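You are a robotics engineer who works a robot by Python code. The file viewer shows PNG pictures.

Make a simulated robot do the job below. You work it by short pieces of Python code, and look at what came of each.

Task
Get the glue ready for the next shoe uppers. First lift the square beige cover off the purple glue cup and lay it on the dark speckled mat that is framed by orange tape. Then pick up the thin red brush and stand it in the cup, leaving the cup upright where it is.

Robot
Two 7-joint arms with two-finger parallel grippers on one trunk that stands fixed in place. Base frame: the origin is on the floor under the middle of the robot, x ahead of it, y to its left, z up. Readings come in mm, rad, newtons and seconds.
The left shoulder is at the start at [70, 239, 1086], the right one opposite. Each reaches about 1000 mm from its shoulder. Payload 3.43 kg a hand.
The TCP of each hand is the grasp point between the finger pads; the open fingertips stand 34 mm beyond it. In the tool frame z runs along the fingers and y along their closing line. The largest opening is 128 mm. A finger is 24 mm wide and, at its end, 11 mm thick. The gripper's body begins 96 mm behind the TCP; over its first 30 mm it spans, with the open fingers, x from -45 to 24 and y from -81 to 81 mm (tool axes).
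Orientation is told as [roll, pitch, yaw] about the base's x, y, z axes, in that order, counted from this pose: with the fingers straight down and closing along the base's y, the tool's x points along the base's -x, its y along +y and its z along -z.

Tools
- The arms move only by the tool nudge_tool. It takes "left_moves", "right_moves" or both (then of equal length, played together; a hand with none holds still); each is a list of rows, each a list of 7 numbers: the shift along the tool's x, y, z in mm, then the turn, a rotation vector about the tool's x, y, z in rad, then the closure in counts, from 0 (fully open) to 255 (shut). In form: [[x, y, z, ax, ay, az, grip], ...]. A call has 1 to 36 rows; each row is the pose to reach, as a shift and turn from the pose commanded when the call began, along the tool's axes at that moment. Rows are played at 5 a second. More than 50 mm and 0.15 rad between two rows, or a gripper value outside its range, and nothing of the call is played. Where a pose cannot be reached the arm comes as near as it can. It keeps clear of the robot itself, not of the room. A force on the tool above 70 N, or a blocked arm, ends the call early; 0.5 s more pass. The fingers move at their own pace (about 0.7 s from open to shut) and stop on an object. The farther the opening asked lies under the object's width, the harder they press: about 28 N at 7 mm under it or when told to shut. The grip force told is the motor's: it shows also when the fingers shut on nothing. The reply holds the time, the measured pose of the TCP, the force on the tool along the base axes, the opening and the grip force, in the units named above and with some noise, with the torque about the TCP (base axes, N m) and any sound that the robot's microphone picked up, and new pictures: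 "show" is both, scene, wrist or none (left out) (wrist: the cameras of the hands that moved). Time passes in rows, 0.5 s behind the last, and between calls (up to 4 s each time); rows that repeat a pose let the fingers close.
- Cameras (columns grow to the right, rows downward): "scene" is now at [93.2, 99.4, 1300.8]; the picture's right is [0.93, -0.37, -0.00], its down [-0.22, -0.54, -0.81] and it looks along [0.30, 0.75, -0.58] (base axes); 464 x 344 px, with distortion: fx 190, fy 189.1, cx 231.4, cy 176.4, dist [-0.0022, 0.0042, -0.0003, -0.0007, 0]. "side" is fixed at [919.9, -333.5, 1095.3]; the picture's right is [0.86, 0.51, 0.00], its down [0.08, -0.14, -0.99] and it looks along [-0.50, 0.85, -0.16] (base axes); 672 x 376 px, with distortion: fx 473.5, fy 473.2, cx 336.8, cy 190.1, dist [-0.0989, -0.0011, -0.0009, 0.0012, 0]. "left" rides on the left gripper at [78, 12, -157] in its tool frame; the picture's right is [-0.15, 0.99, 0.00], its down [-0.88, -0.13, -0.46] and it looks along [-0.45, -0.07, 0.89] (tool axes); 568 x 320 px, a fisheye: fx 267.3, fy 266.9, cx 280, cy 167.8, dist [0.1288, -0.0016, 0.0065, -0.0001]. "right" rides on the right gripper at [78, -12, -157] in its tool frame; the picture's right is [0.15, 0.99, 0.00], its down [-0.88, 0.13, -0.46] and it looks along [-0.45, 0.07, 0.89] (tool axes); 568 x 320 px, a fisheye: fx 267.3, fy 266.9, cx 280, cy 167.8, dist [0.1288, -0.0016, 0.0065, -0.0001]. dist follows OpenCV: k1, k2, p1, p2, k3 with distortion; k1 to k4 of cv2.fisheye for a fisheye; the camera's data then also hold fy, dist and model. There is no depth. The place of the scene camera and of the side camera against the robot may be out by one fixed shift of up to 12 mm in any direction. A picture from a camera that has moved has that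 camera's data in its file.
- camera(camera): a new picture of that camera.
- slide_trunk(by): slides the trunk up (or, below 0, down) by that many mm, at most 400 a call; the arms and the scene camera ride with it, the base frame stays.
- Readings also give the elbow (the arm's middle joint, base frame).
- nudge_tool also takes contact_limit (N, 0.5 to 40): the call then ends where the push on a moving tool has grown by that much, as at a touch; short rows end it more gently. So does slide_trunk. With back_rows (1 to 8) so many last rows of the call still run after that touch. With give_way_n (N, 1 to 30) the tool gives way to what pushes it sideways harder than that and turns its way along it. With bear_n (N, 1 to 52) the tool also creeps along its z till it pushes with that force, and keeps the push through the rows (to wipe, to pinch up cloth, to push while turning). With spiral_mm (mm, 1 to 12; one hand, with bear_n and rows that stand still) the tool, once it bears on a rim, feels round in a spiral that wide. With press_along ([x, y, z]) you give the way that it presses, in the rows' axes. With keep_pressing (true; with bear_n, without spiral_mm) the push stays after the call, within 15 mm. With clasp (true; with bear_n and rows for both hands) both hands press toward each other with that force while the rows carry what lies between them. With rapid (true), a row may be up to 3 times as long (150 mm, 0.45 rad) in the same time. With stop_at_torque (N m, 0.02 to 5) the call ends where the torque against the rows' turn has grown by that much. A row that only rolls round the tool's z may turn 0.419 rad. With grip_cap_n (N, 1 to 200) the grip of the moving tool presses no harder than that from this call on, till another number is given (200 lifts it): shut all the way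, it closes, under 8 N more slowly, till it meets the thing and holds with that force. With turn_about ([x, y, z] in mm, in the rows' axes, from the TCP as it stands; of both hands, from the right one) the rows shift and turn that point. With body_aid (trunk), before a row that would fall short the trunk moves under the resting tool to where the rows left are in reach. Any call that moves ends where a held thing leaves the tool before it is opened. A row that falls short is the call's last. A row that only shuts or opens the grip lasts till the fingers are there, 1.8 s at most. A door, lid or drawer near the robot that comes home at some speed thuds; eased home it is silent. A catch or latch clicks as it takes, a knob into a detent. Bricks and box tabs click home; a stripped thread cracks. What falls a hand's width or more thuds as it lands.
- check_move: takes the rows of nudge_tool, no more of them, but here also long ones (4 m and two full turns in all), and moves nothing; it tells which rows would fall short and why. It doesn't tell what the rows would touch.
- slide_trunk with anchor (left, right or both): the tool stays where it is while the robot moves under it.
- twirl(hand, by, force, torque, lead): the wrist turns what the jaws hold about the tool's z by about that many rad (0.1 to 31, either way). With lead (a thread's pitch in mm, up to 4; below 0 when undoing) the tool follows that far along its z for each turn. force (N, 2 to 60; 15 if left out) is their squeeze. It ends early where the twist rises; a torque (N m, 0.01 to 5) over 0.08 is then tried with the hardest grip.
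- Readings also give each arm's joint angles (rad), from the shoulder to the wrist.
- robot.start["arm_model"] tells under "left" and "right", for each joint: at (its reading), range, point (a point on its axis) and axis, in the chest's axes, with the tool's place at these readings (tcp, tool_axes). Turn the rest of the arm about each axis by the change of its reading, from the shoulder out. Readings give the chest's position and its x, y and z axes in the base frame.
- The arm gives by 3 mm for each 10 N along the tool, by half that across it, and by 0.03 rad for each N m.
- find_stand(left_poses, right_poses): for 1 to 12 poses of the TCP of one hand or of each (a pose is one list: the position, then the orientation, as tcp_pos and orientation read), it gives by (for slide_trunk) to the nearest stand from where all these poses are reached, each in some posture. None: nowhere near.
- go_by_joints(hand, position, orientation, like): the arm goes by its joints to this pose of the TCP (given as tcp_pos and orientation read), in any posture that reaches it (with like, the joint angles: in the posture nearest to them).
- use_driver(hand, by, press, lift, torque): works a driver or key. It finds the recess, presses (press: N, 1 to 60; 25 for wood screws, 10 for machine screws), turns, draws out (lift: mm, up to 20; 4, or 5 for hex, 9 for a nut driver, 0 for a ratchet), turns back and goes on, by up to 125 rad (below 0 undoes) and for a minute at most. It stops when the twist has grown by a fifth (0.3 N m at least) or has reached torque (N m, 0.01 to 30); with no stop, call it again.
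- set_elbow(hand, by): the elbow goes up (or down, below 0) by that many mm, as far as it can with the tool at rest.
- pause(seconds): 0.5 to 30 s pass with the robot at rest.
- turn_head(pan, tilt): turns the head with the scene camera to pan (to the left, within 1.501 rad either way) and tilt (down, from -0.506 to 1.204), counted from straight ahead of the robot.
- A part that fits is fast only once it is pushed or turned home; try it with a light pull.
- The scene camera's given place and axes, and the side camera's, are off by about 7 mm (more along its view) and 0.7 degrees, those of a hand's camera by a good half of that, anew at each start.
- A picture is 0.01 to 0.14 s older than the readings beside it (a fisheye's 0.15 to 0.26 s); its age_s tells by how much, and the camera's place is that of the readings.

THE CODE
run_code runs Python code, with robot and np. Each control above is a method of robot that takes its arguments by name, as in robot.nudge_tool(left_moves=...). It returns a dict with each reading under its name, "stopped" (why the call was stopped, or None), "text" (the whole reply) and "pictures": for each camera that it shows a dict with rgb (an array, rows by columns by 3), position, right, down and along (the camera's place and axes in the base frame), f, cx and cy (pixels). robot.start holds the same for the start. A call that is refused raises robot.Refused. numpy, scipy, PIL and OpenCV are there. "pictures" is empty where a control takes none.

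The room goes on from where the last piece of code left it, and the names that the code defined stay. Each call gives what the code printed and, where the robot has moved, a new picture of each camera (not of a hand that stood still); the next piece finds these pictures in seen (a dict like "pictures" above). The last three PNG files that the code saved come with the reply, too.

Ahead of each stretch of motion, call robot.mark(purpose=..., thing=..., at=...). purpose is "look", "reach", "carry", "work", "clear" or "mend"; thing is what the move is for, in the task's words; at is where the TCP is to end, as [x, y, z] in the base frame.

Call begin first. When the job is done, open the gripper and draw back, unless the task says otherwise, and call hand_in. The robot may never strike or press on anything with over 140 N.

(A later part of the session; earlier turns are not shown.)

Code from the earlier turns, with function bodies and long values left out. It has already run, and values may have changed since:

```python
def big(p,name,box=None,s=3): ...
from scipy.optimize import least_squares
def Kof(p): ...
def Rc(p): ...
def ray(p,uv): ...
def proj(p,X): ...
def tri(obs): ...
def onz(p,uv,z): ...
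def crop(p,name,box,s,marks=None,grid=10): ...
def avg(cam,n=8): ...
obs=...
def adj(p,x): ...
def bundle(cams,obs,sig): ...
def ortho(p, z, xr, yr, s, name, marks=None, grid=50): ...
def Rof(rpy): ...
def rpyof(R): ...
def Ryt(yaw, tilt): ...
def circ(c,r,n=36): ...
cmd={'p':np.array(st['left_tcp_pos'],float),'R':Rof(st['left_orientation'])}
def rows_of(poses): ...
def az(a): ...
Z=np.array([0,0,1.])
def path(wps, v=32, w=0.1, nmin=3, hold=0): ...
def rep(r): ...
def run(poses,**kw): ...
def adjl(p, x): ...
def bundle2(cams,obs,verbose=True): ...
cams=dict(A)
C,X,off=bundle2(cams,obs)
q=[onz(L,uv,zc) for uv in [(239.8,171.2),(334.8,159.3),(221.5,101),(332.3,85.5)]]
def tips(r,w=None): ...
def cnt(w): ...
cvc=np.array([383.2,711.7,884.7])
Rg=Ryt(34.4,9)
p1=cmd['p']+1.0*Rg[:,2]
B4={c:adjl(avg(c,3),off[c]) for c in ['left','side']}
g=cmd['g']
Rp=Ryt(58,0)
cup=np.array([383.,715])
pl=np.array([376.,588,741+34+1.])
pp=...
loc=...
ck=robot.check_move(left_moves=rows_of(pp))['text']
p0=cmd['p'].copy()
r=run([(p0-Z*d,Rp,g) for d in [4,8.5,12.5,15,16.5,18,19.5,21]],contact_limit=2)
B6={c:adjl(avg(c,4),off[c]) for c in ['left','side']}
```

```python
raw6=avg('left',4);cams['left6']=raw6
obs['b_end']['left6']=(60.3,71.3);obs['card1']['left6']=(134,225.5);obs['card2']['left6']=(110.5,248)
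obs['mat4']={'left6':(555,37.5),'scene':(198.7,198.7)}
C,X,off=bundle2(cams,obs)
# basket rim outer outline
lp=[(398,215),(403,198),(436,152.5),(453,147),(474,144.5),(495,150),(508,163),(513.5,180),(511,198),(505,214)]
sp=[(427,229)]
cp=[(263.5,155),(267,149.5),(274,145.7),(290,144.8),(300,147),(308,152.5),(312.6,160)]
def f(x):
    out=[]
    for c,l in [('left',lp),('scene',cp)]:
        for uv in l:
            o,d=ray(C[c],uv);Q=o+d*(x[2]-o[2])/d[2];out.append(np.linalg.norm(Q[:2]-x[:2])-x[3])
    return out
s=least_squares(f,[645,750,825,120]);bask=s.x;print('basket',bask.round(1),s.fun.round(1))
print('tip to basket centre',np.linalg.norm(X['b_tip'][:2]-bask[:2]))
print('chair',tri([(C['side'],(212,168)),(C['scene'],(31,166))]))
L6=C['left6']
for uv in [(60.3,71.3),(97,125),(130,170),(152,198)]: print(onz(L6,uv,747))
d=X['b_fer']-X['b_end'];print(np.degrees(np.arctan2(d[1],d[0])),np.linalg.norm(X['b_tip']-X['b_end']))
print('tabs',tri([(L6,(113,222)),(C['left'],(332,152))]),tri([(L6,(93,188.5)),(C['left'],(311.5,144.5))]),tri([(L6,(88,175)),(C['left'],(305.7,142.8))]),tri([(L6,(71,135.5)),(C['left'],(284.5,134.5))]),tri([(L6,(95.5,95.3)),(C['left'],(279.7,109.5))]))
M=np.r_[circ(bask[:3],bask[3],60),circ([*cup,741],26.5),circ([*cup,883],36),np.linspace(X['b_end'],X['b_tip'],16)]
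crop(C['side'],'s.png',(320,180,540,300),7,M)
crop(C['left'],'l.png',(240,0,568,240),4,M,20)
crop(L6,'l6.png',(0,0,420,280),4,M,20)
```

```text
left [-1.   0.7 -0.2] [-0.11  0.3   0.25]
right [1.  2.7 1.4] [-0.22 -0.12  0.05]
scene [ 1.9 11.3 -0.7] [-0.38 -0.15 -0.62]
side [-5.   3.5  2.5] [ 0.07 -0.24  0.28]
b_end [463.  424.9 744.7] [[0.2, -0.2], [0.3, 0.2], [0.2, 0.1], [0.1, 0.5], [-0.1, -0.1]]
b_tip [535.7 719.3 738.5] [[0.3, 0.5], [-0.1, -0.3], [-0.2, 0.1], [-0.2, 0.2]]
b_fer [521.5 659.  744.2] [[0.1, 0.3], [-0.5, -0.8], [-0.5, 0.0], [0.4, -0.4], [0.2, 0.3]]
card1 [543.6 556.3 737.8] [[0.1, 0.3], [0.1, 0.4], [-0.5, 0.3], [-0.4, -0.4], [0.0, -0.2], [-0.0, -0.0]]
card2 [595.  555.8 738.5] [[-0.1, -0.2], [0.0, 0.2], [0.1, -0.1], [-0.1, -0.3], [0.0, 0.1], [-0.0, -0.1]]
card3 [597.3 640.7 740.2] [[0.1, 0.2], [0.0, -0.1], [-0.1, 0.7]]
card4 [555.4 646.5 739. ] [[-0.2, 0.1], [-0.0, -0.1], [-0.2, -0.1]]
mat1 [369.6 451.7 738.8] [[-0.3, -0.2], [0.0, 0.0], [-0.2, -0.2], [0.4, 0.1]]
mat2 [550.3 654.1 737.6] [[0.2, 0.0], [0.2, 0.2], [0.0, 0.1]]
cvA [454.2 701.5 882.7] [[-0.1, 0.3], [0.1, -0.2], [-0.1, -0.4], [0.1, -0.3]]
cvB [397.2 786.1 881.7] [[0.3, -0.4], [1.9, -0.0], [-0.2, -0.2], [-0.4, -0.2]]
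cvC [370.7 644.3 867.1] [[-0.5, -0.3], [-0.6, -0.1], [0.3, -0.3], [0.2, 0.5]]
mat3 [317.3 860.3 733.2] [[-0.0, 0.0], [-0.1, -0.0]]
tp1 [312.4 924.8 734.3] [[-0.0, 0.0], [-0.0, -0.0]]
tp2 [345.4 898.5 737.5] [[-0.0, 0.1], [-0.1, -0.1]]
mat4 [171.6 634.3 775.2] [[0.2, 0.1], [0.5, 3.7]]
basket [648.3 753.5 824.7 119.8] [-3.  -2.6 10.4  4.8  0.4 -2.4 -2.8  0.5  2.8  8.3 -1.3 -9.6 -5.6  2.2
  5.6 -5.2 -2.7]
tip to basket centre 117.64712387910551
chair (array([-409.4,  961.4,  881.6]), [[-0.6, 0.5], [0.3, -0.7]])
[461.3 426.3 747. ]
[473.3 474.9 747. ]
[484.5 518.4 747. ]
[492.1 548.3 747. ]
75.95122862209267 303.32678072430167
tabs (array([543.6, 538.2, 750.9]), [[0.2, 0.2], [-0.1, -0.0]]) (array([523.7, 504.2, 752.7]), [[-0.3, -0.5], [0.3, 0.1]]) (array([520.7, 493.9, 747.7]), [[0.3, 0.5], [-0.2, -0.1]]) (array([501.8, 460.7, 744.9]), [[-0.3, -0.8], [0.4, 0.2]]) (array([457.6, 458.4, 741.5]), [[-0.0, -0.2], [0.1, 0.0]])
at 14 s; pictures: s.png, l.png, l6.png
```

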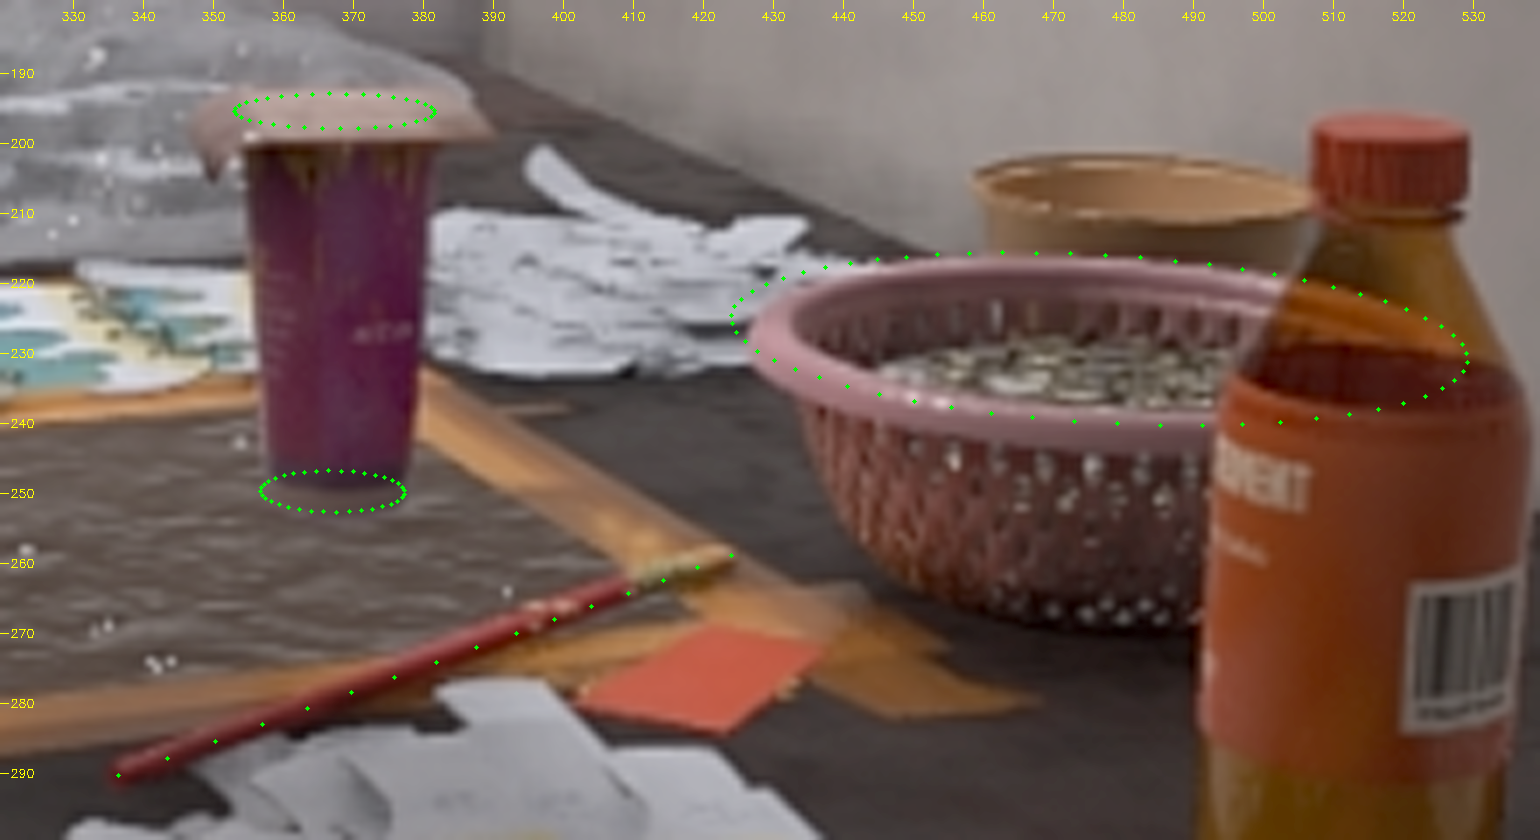

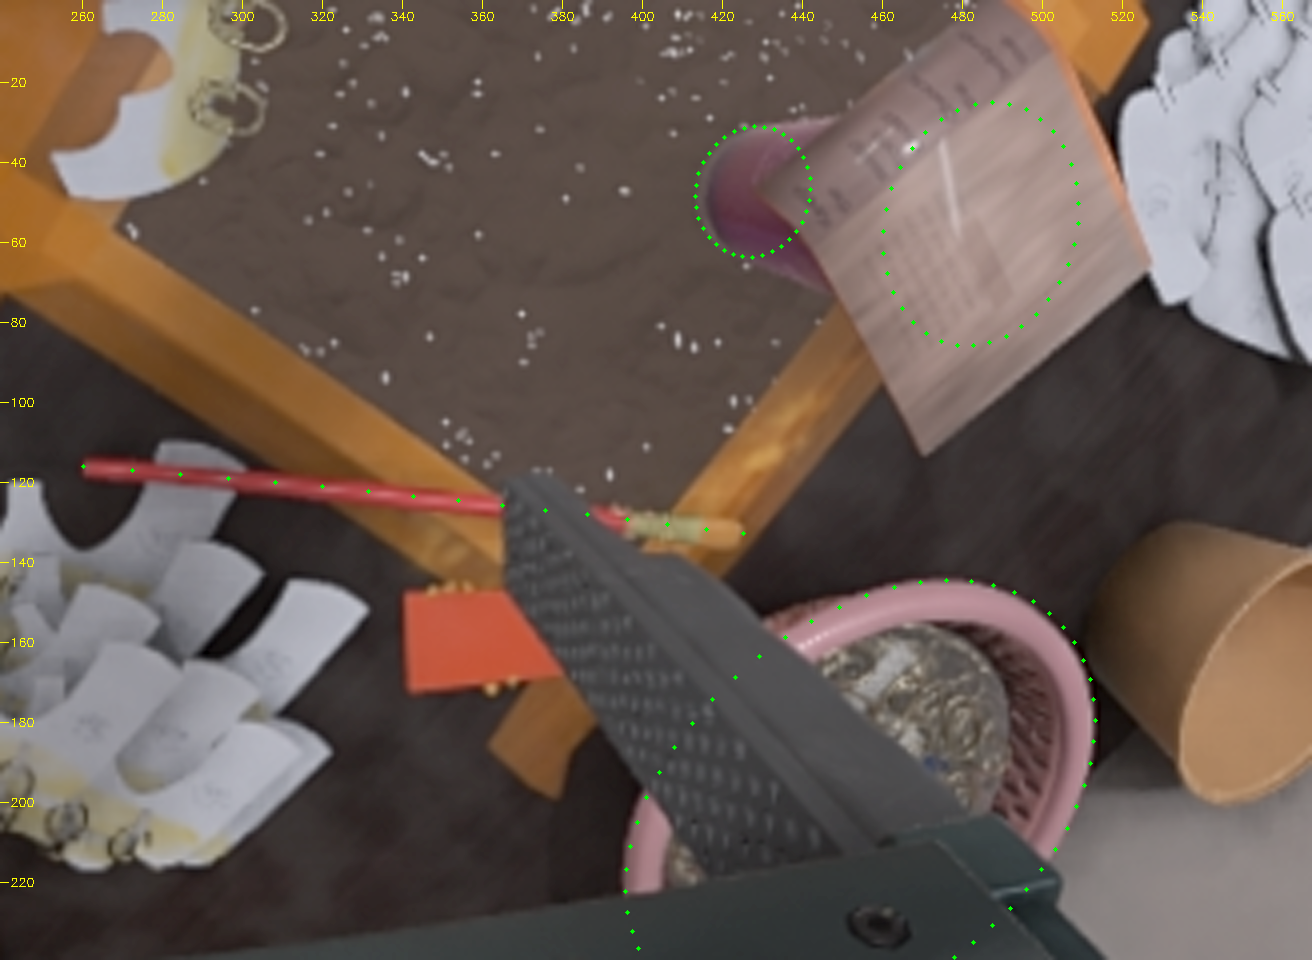

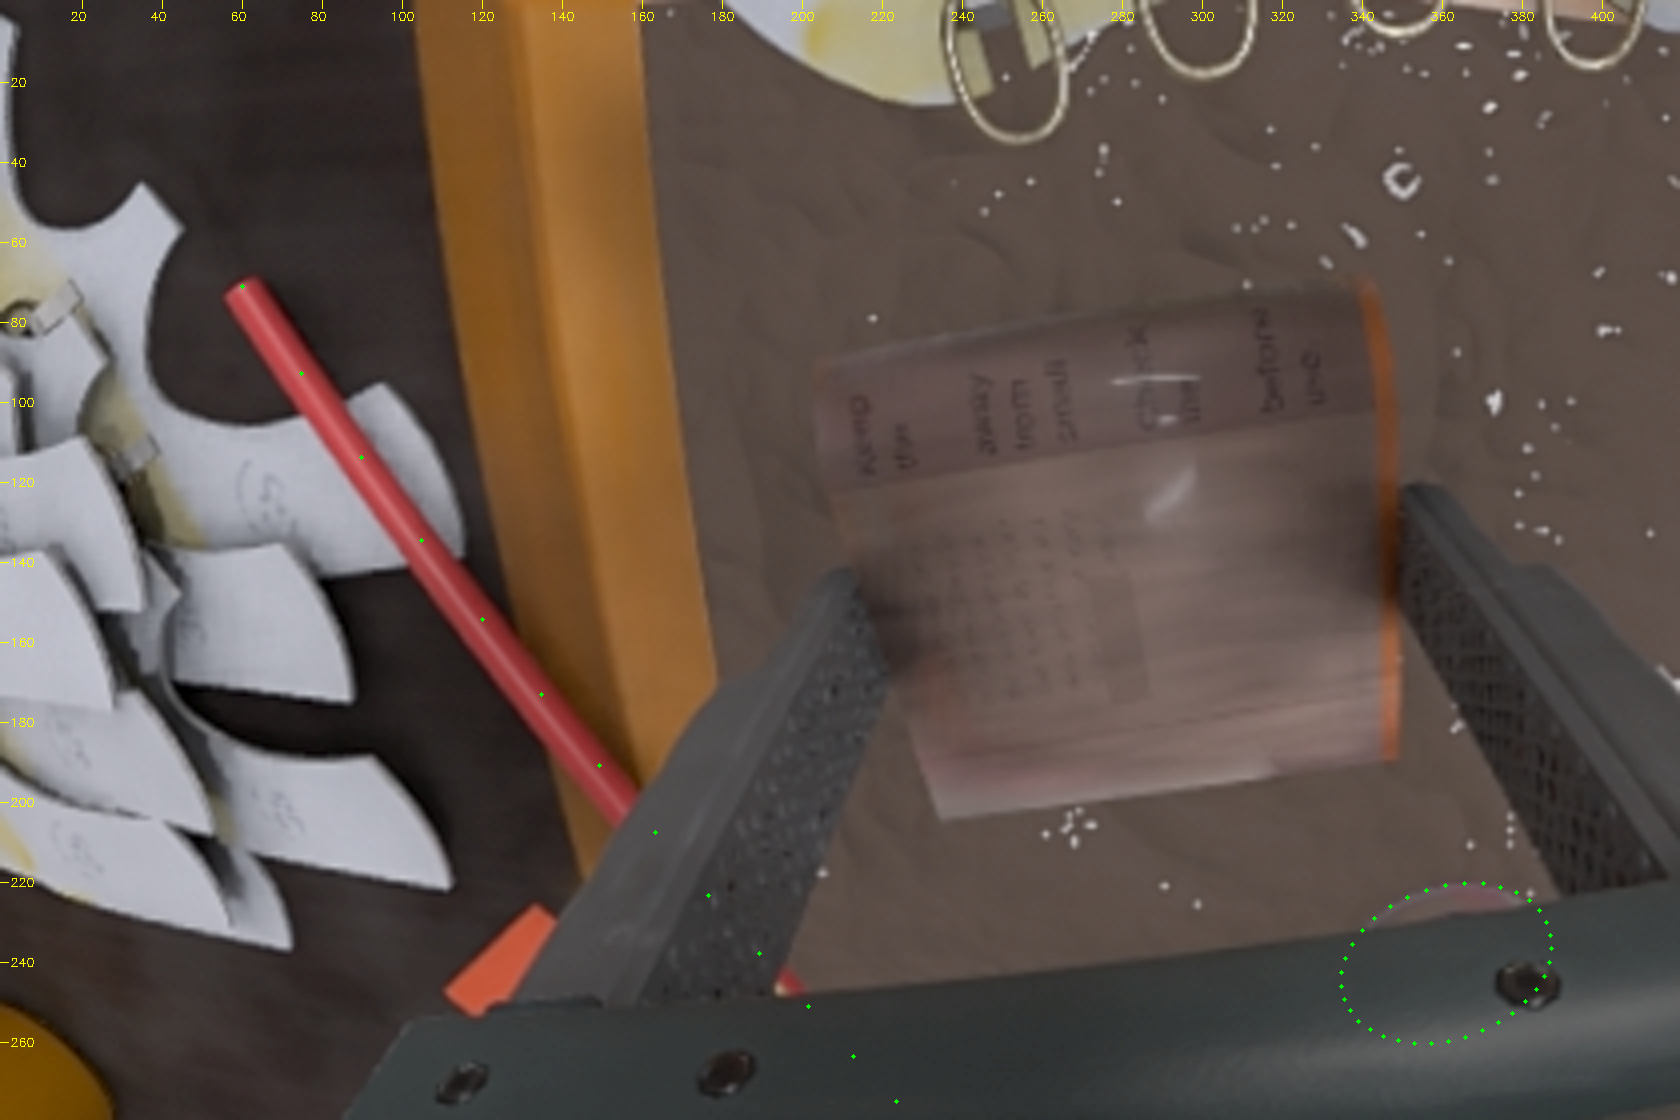

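```python
del obs['mat4']
C,X,off=bundle2(cams,obs)
L6=C['left6']
bp=np.array([onz(L6,uv,746.3) for uv in [(60.3,71.3),(97,125),(130,170),(152,198)]]);print(bp)
byaw=76.0;ub=az(byaw)
bend=bp[0];G=bend+ub*112;G[2]=746.2;print(G)
def grasp_pose(G,T,clear=1.0):
    R=Ryt(byaw,T);t=np.radians(T)
    hz=740.5+clear+34*np.cos(t)+12*np.sin(t)      # TCP height with the lower tip corner just clear
    h=G[2]-740.5-clear;mid=(h/np.tan(t)-h*np.tan(t))/2  # middle of the contact, ahead of the corner
    corner=G-ub*mid;corner[2]=740.5+clear
    return corner-R@[12,0,34],R
for T in [25,30]:
    pg,Rb=grasp_pose(G,T);tipl=Rb.T@(G+ub*190-pg);print(T,pg.round(1),tipl.round(1))
    for yaw in [110,120,130,140]:
        lean=12;R=Ryt(yaw,T-90+lean)
        seq=[(cmd['p']+[0,0,50],Rp,0),(pg-50*Rb[:,2],Rb,0),(pg,Rb,0),(pg+[-25,-30,90],Rb,0),(np.r_[cup,925]-R@tipl,R,0),(np.r_[cup,750]+10*az(yaw)-R@tipl,R,0)]
        seq.append((seq[-1][0]-90*R[:,2],R,0))
        print(T,yaw,seq[4][0].round(),robot.check_move(left_moves=rows_of(seq))['text'])
```

```text
left [-1.4 -0.4 -0.3] [-0.15  0.26  0.19]
right [1.4 2.4 1.2] [-0.16 -0.1   0.04]
scene [ 1.2  7.1 -1.9] [-0.54 -0.14 -0.24]
side [-4.7  3.4  4.1] [ 0.11 -0.32  0.31]
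b_end [462.  424.8 746. ] [[0.2, -0.2], [0.4, 0.3], [0.3, 0.1], [0.3, 0.5], [-0.1, -0.2]]
b_tip [534.3 718.1 739.9] [[0.3, 0.5], [-0.1, -0.3], [-0.2, 0.1], [-0.2, 0.2]]
b_fer [520.2 657.9 745.6] [[0.1, 0.4], [-0.5, -0.8], [-0.5, -0.0], [0.4, -0.4], [0.3, 0.3]]
card1 [542.2 555.5 739. ] [[-0.1, 0.4], [0.0, 0.4], [-0.5, 0.3], [-0.3, -0.4], [0.0, -0.3], [0.0, 0.1]]
card2 [593.5 555.  739.6] [[-0.2, -0.2], [0.0, 0.2], [0.0, -0.0], [-0.1, -0.4], [0.1, -0.0], [-0.0, -0.0]]
card3 [595.8 639.6 741.5] [[0.1, 0.2], [0.0, -0.1], [-0.1, 0.7]]
card4 [554.  645.5 740.4] [[-0.2, 0.1], [-0.0, -0.1], [-0.2, -0.1]]
mat1 [368.7 451.4 740. ] [[-0.3, -0.3], [0.1, 0.0], [0.1, -0.1], [0.5, 0.1]]
mat2 [548.9 653.1 739. ] [[0.2, 0.0], [0.2, 0.2], [0.0, 0.1]]
cvA [452.9 700.2 883.7] [[-0.1, 0.3], [-0.0, -0.2], [-0.3, -0.1], [0.1, -0.2]]
cvB [396.  784.1 883. ] [[0.3, -0.4], [1.7, -0.1], [-0.3, 0.1], [-0.4, -0.1]]
cvC [369.8 643.3 868.4] [[-0.3, -0.3], [-0.5, -0.1], [0.3, 0.0], [0.2, 0.5]]
mat3 [316.4 856.  738.5] [[0.0, -0.0], [0.1, 0.0]]
tp1 [311.8 921.4 736.7] [[0.0, -0.0], [0.0, 0.0]]
tp2 [344.7 895.5 739.8] [[-0.0, 0.1], [-0.0, -0.1]]
[[461.8 425.1 746.3]
 [473.8 473.9 746.3]
 [484.9 517.5 746.3]
 [492.5 547.5 746.3]]
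[488.89525231 533.77312134 746.2       ]
25 [487.1 526.6 777.4] [-165.8    0.   111.7]
25 110 [ 387.  705. 1125.] left hand would fall short: row 7 (row 7: joint 5, 6 at its end (1 is at the shoulder); short by 5.0 mm and 0.0 rad; another posture of the arm reaches the last pose; with body_aid the robot looks for a place from which the rows are in reach)
25 120 [ 388.  706. 1125.] every row is in reach
25 130 [ 390.  707. 1125.] every row is in reach
25 140 [ 391.  708. 1125.] every row is in reach
30 [486.6 524.7 776.9] [-157.2    0.   126.3]
30 110 [ 387.  704. 1126.] every row is in reach
30 120 [ 389.  705. 1126.] every row is in reach
30 130 [ 390.  706. 1126.] every row is in reach
30 140 [ 392.  708. 1126.] every row is in reach
at 14 s; pictures: scene, side
```

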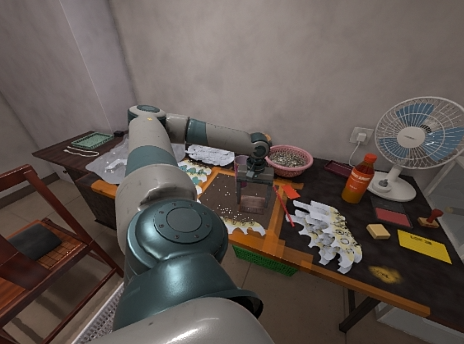

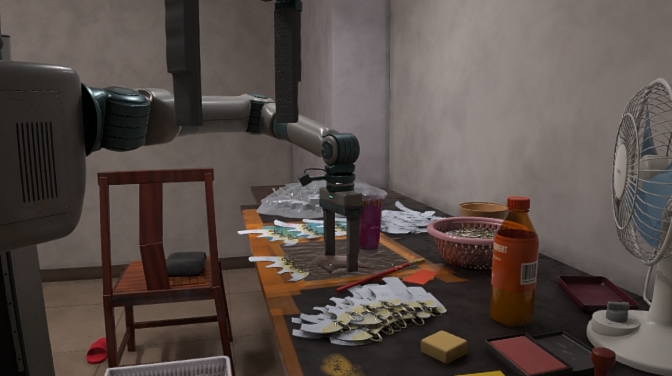

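```python
cup=np.array([383.,716.5])
p0=cmd['p'].copy();Rn=cmd['R'];go=cnt(116)
robot.mark(purpose='clear',thing='square beige cover',at=(p0+[0,0,40]).round().tolist())
r=run([(p0+Z*.5,Rn,go),(p0+Z*.5,Rn,go),(p0+Z*1,Rn,go),(p0+Z*8,Rn,go),(p0+Z*24,Rn,go),(p0+Z*40,Rn,go)])
T=28;pg,Rb=grasp_pose(G,T)
if r['stopped'] is None and r['left_grip_width']>112:
    robot.mark(purpose='reach',thing='thin red brush',at=pg.round().tolist())
    pre=pg+Z*38-ub*8
    pp=path([(np.array([430,552,826.]),Ryt(68,14),cnt(70)),(pre,Rb,cnt(32))],v=26,w=.10)
    r=run(pp)
    B7={c:adjl(avg(c,4),off[c]) for c in ['left','scene','side']}
    M=np.r_[tips(r),circ([*cup,741],26.5),circ([*cup,882],36),np.linspace(bend,bend+ub*300,16),[G]]
    crop(B7['left'],'l.png',(100,0,568,280),3,M,20)
    crop(B7['side'],'s.png',(290,180,440,300),8,M)
    crop(B7['scene'],'c.png',(195,140,315,245),9,M)
```

```text
stopped None
time_s 15.7
left_tcp_pos [376.1, 586.8, 815.1]
left_orientation [0.0, 0.001, 1.012]
left_wrist_force [0.6, 0.4, -0.5]
left_ft_torque [-0.02, -0.03, -0.03]
left_grip_width 115.6
left_gripper_force 0.0
left_joint angles [1.288, 1.702, -1.417, 2.047, 1.541, -1.44, 1.363]
left_elbow [46.8, 665.3, 1097.2]
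chest position [3.1, 2.7, 1085.5]
left joints allow a turn about the tool's z of [4.363, -1.571]
cmd [376.2 585.8 814.5] [0.000e+00 1.000e-03 1.012e+00]
stopped None
time_s 17.8
left_tcp_pos [485.1, 519.3, 815.0]
left_orientation [-0.002, -0.492, 1.326]
left_wrist_force [0.2, -0.5, 0.4]
left_ft_torque [0.01, -0.01, -0.01]
left_grip_width 84.4
left_gripper_force 0.1
left_joint angles [1.309, 1.302, -1.442, 2.168, 1.035, -1.789, 2.159]
left_elbow [211.6, 641.9, 1053.5]
chest position [4.6, 2.2, 1084.6]
left joints allow a turn about the tool's z of [5.236, -0.873]
cmd [484.9 517.7 815.2] [ 0.    -0.489  1.326]
at 21 s; pictures: scene, left, side, l.png, s.png, c.png
```

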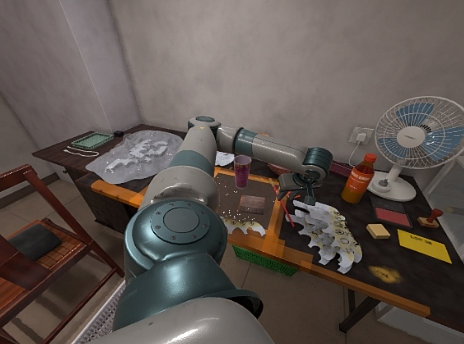

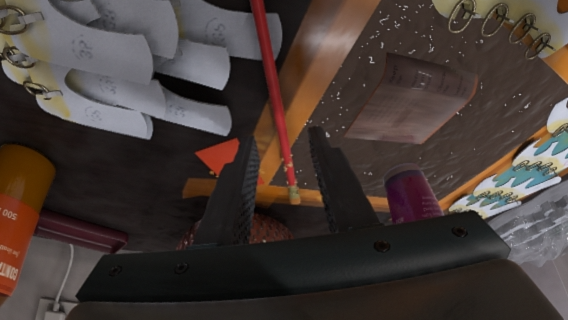

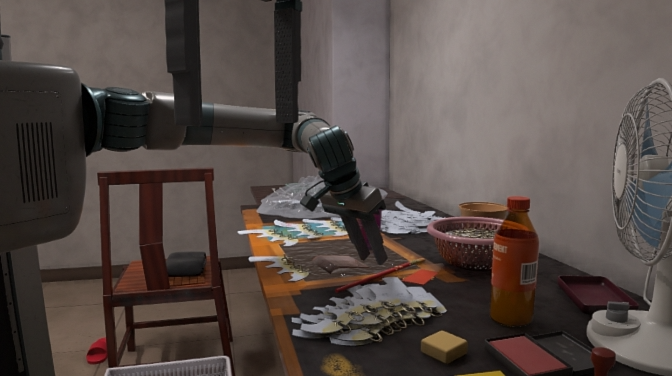

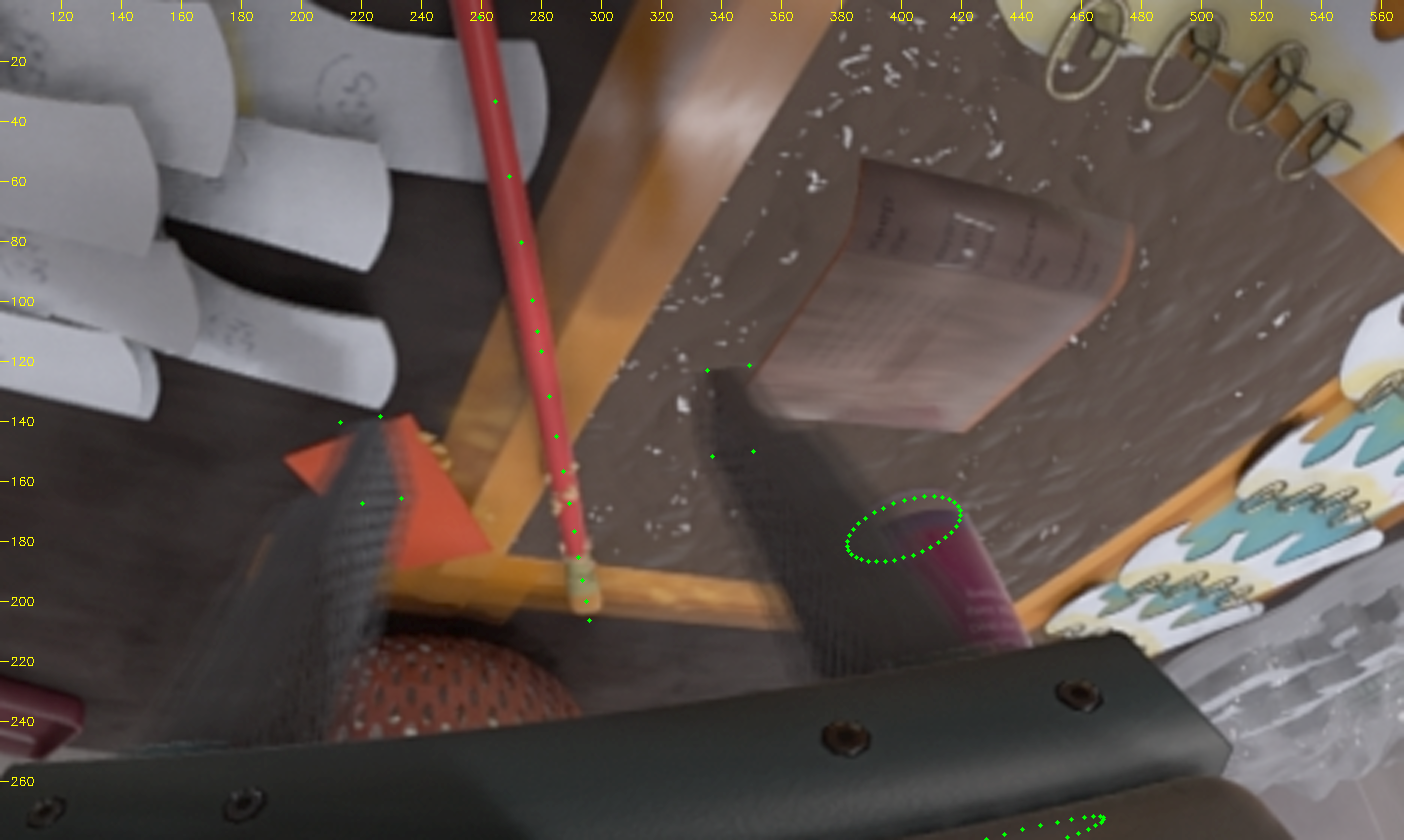

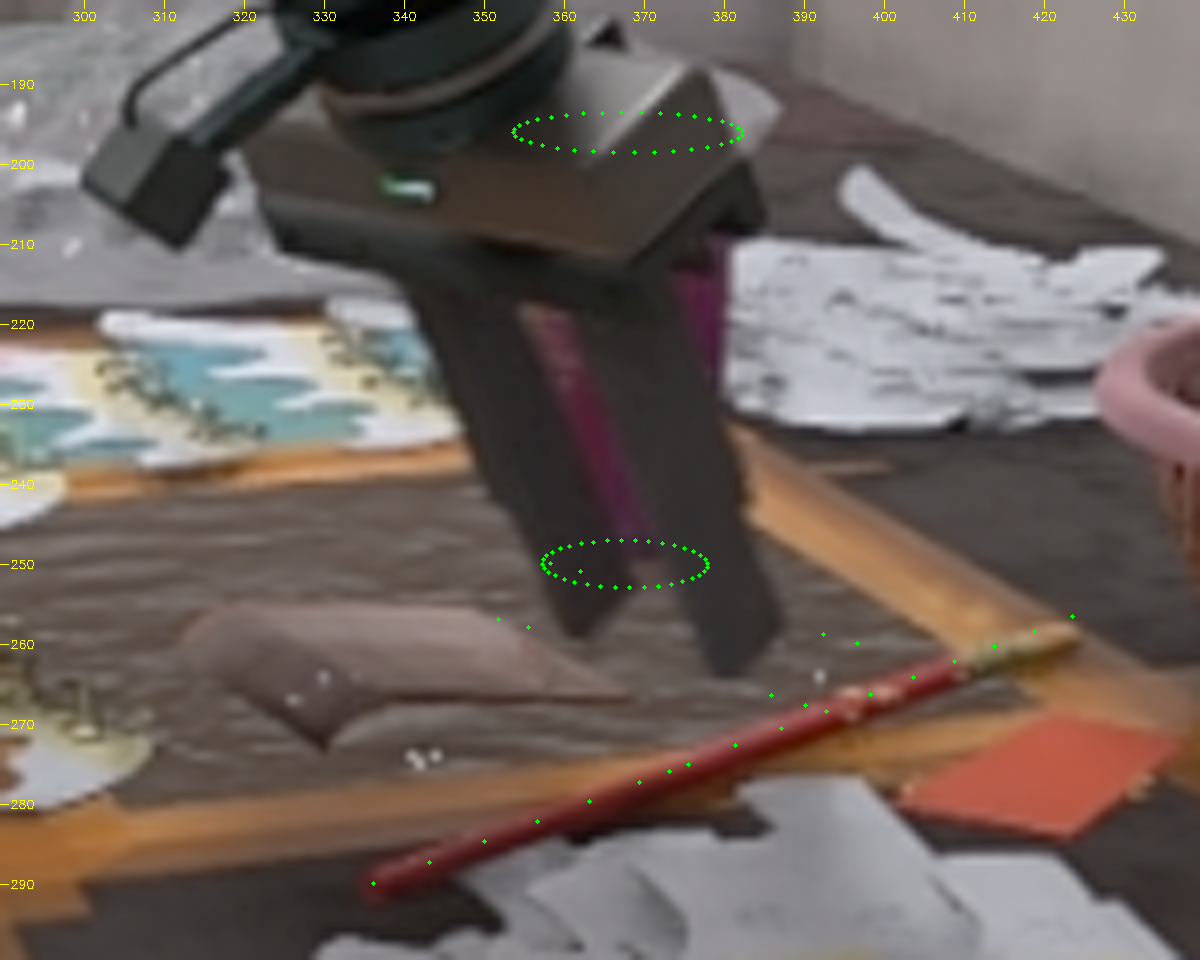

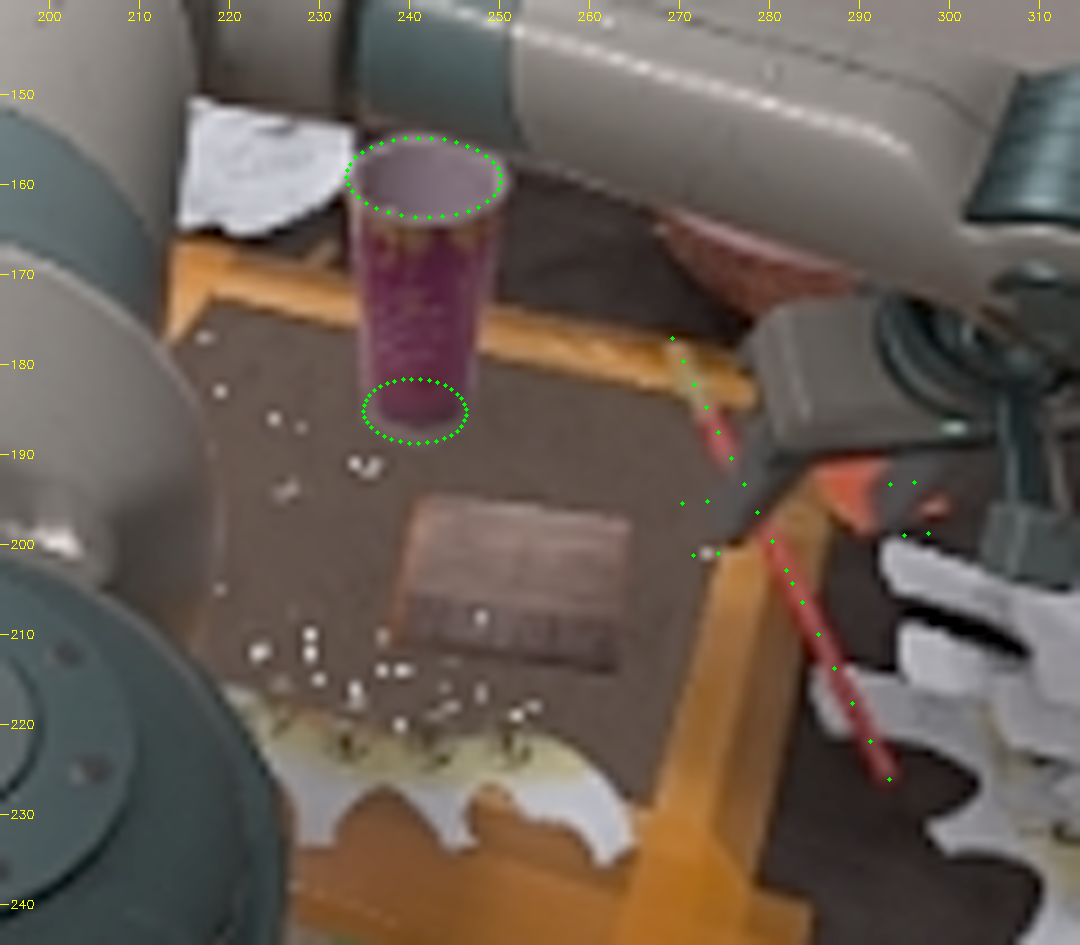

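```python
p0=cmd['p'].copy();tg=pg-Z*0.8;g=cnt(30)
r=run([(p0+(tg-p0)*f,Rb,g) for f in [.12,.27,.42,.57,.72,.85,.94,1]],contact_limit=3,grip_cap_n=25)
B8={c:adjl(avg(c,3),off[c]) for c in ['left','side']}
M=np.r_[tips(r),np.linspace(bend,bend+ub*300,16),[G]]
crop(B8['left'],'l.png',(180,40,400,260),5,M,20)
crop(B8['side'],'s.png',(330,230,440,300),10,M)
print(tips(r).round(1))
```

```text
stopped None
time_s 23.2
left_tcp_pos [486.4, 525.5, 777.2]
left_orientation [0.002, -0.487, 1.324]
left_wrist_force [-0.2, 0.1, 0.6]
left_ft_torque [0.03, -0.01, -0.01]
left_grip_width 29.5
left_gripper_force 0.0
left_joint angles [1.234, 1.297, -1.464, 2.124, 0.972, -1.709, 2.161]
left_elbow [210.0, 644.4, 1039.1]
chest position [4.6, 2.3, 1084.6]
left joints allow a turn about the tool's z of [5.236, -0.873]
cmd [486.8 525.5 776.4] [-0.    -0.489  1.326]
[[507.1 547.6 752.7]
 [517.8 545.  752.7]
 [478.5 554.8 752.8]
 [467.8 557.5 752.8]
 [501.9 527.1 741.5]
 [512.6 524.4 741.5]
 [473.3 534.3 741.6]
 [462.7 536.9 741.6]]
at 23 s; pictures: scene, left, side, l.png, s.png
```

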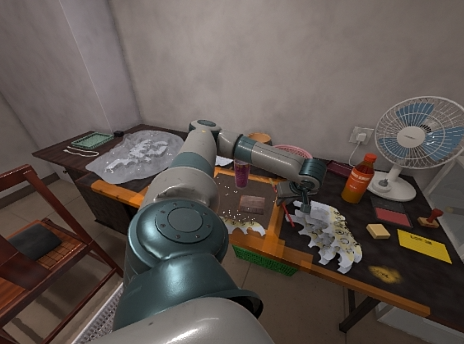

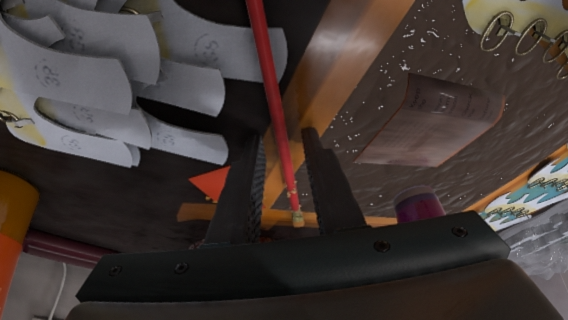

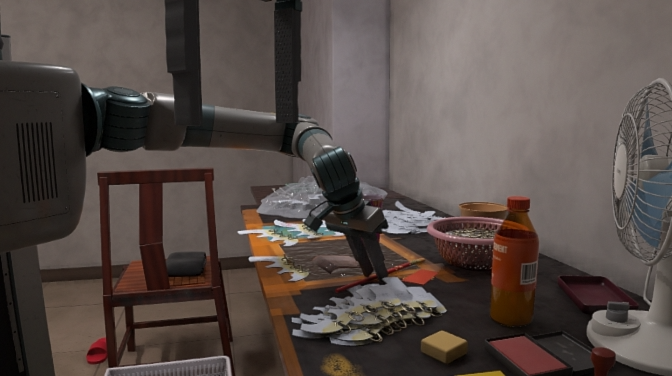

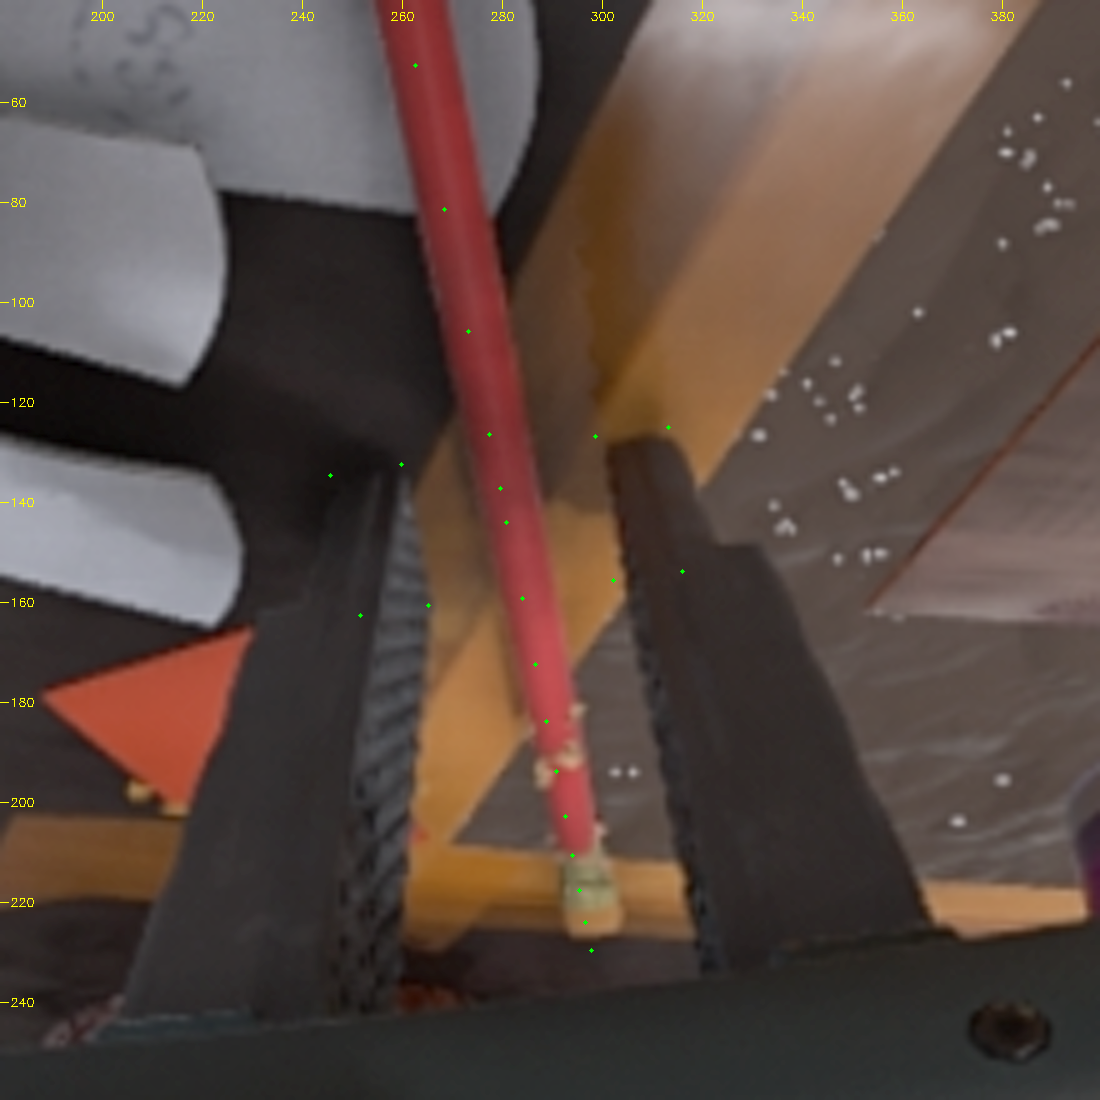

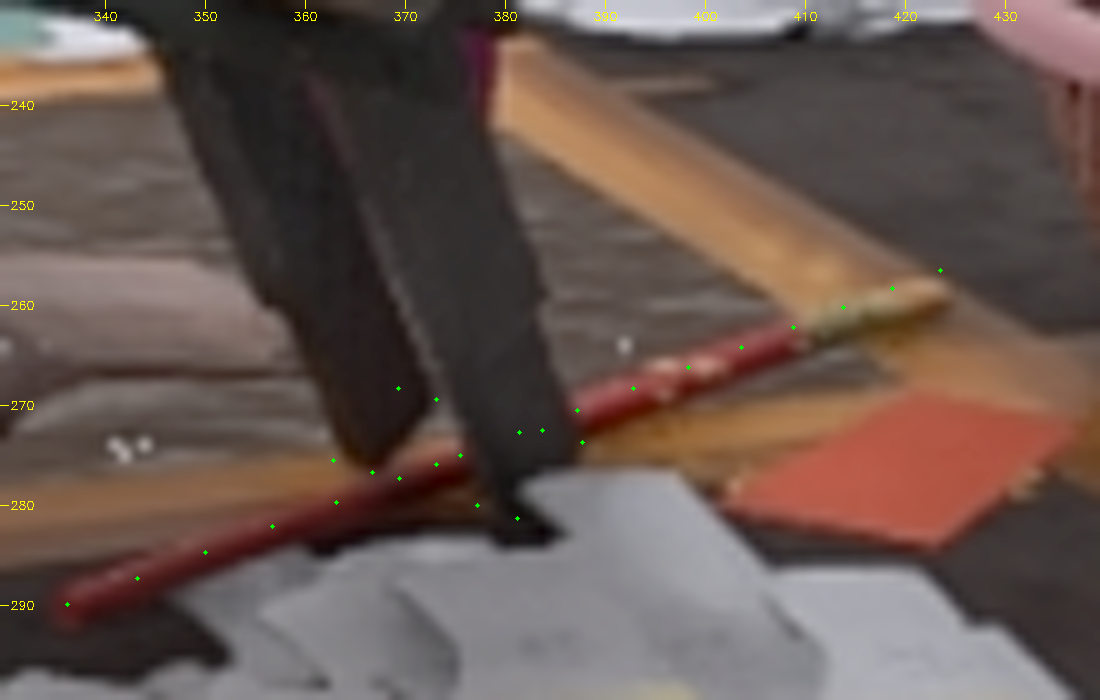

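```python
p1=cmd['p']-Z*1.6
r=run([(p1,Rb,cnt(20)),(p1,Rb,255)])
B9={c:adjl(avg(c,3),off[c]) for c in ['left','side']}
M=np.r_[tips(r),np.linspace(bend,bend+ub*300,16),[G]]
crop(B9['left'],'l.png',(180,0,400,260),4,M,20)
crop(B9['side'],'s.png',(330,230,440,300),10,M)
rg=r
```

```text
stopped None
time_s 24.8
left_tcp_pos [486.3, 526.1, 777.2]
left_orientation [0.0, -0.49, 1.324]
left_wrist_force [0.2, 1.3, 4.2]
left_ft_torque [0.01, -0.06, -0.01]
left_grip_width 7.9
left_gripper_force 23.0
left_joint angles [1.23, 1.295, -1.463, 2.126, 0.967, -1.71, 2.166]
left_elbow [210.0, 645.6, 1037.1]
chest position [4.4, 1.9, 1084.6]
left joints allow a turn about the tool's z of [5.236, -0.873]
cmd [486.8 525.5 774.8] [-0.    -0.489  1.326]
at 25 s; pictures: scene, left, side, l.png, s.png
```

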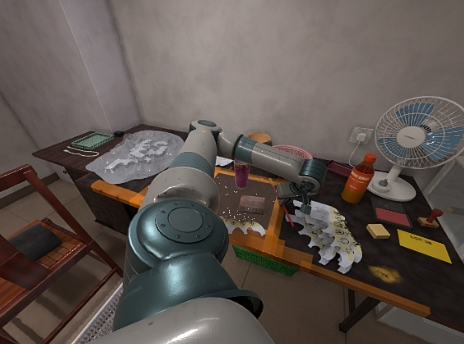

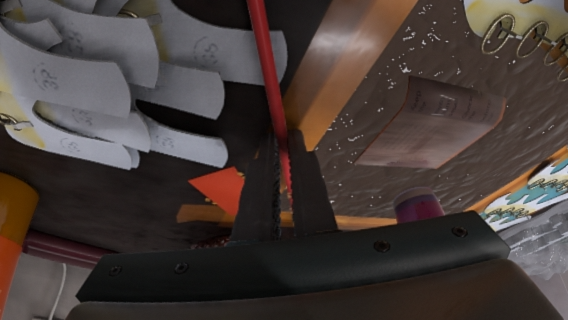

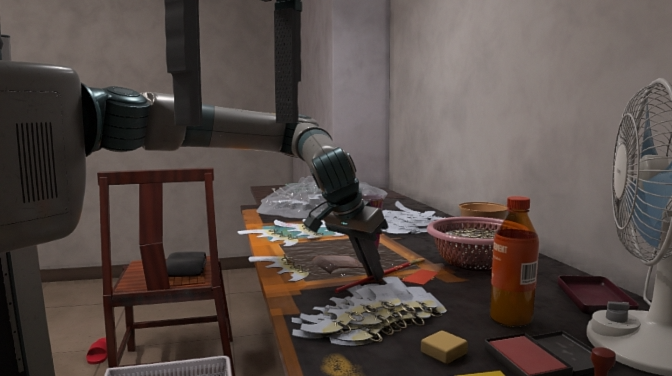

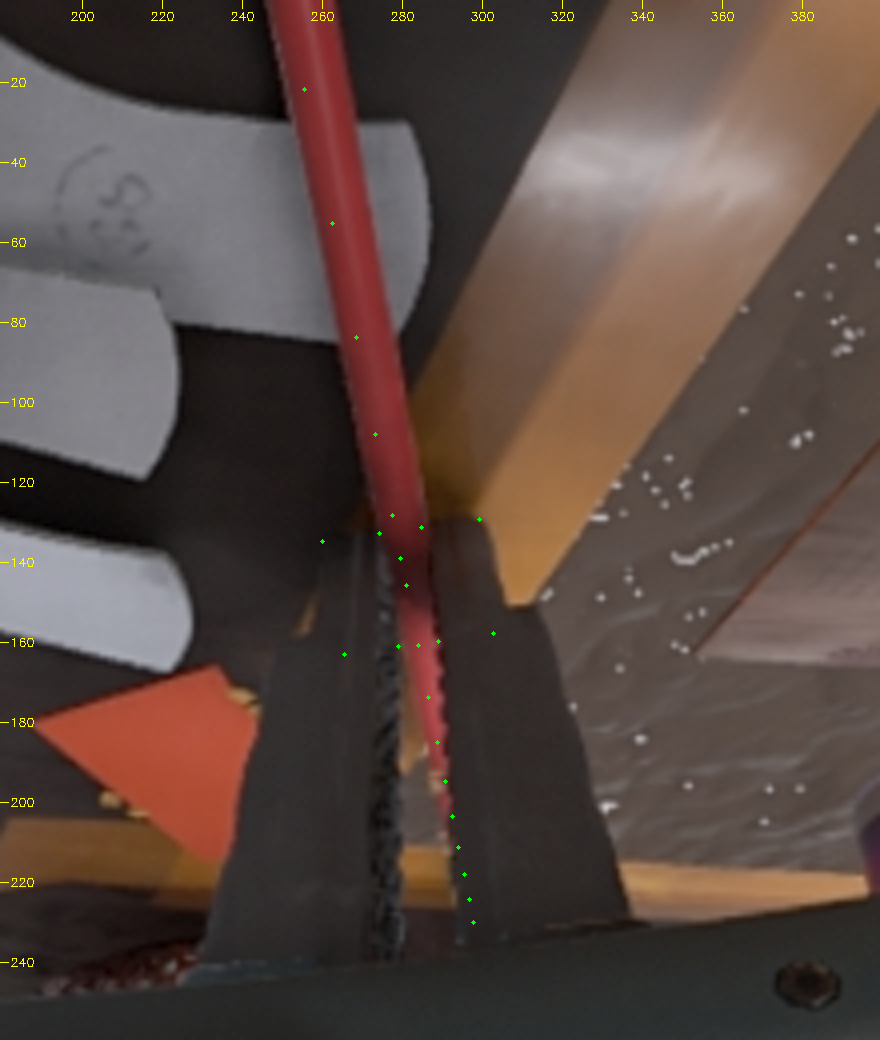

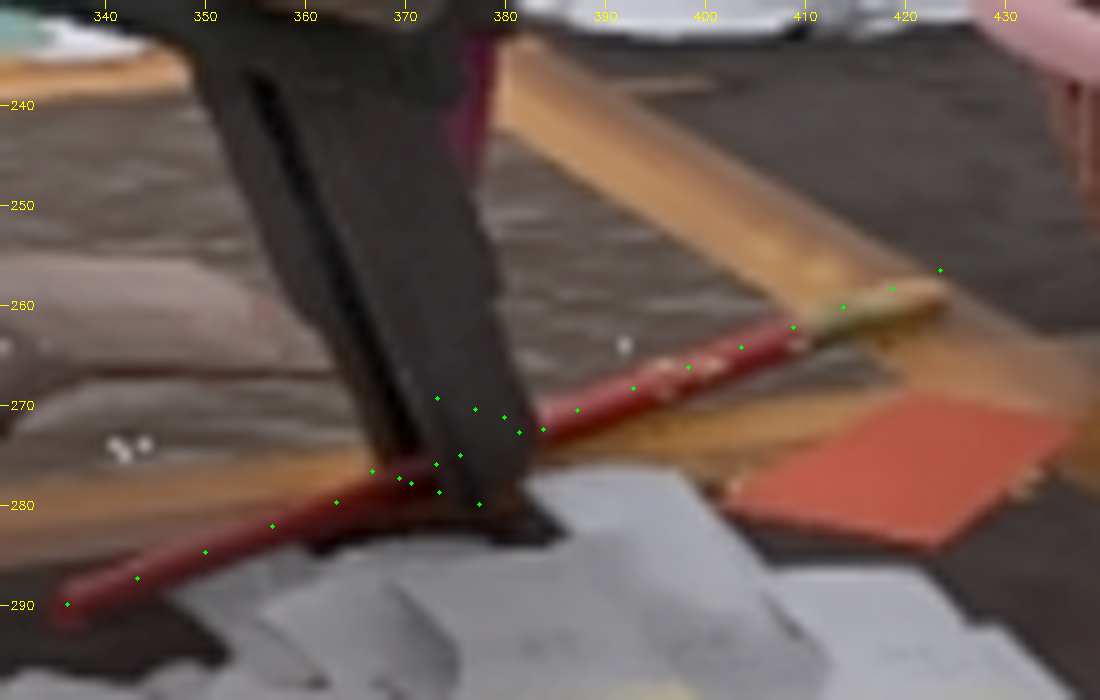

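```python
pm=np.array(rg['left_tcp_pos']);Rm=Rof(rg['left_orientation'])
tipl=Rm.T@(np.array([534.5,716.5,742.5])-pm);endl=Rm.T@(np.array([461.8,425.1,746])-pm);print(tipl,endl)
p0=cmd['p'].copy()
YAW=130;lean=11;Ri=Ryt(YAW,T-90+lean+0.7)
final=np.r_[cup,752]+9*az(YAW)-Ri@tipl
pp=path([(p0+[0,0,22],Rb,255),(p0+[-22,-15,72],Rb,255),(p0+[-38,-3,150],Ryt(80,21),255)],v=24,w=.08)
for p,R,_ in pp:
    t=p+R@tipl;print(t.round(),(np.linalg.norm(t[:2]-bask[:2])-bask[3]).round())
robot.mark(purpose='carry',thing='thin red brush',at=final.round().tolist())
r=run(pp)
def brush(r,n=12):
    return np.array(r['left_tcp_pos'])+np.linspace(endl,tipl,n)@Rof(r['left_orientation']).T
B10={c:adjl(avg(c,2),off[c]) for c in ['left','side']}
crop(B10['left'],'l.png',(180,0,400,260),4,brush(r),20)
crop(B10['side'],'s.png',(290,130,440,300),6,brush(r))
```

```text
[-156.96482211   -0.22508587  123.05073732] [106.37998866  -0.91650902 -21.38102017]
[535. 716. 746.] -0.0
[535. 716. 763.] -0.0
[528. 710. 783.] 8.0
[517. 702. 802.] 21.0
[509. 701. 823.] 29.0
[500. 702. 840.] 37.0
[491. 705. 854.] 45.0
[484. 709. 863.] 50.0
[482. 710. 866.] 52.0
stopped None
time_s 27.2
left_tcp_pos [449.2, 523.2, 925.7]
left_orientation [-0.002, -0.368, 1.397]
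left_wrist_force [1.1, -1.0, 0.4]
left_ft_torque [0.01, -0.02, -0.05]
left_grip_width 7.9
left_gripper_force 22.8
left_joint angles [1.466, 1.391, -1.262, 2.196, 1.356, -1.951, 2.119]
left_elbow [177.3, 653.6, 1087.0]
chest position [3.7, 2.5, 1086.8]
left joints allow a turn about the tool's z of [5.061, -0.873]
cmd [448.8 522.5 924.8] [ 0.    -0.367  1.396]
at 27 s; pictures: scene, left, side, l.png, s.png
```

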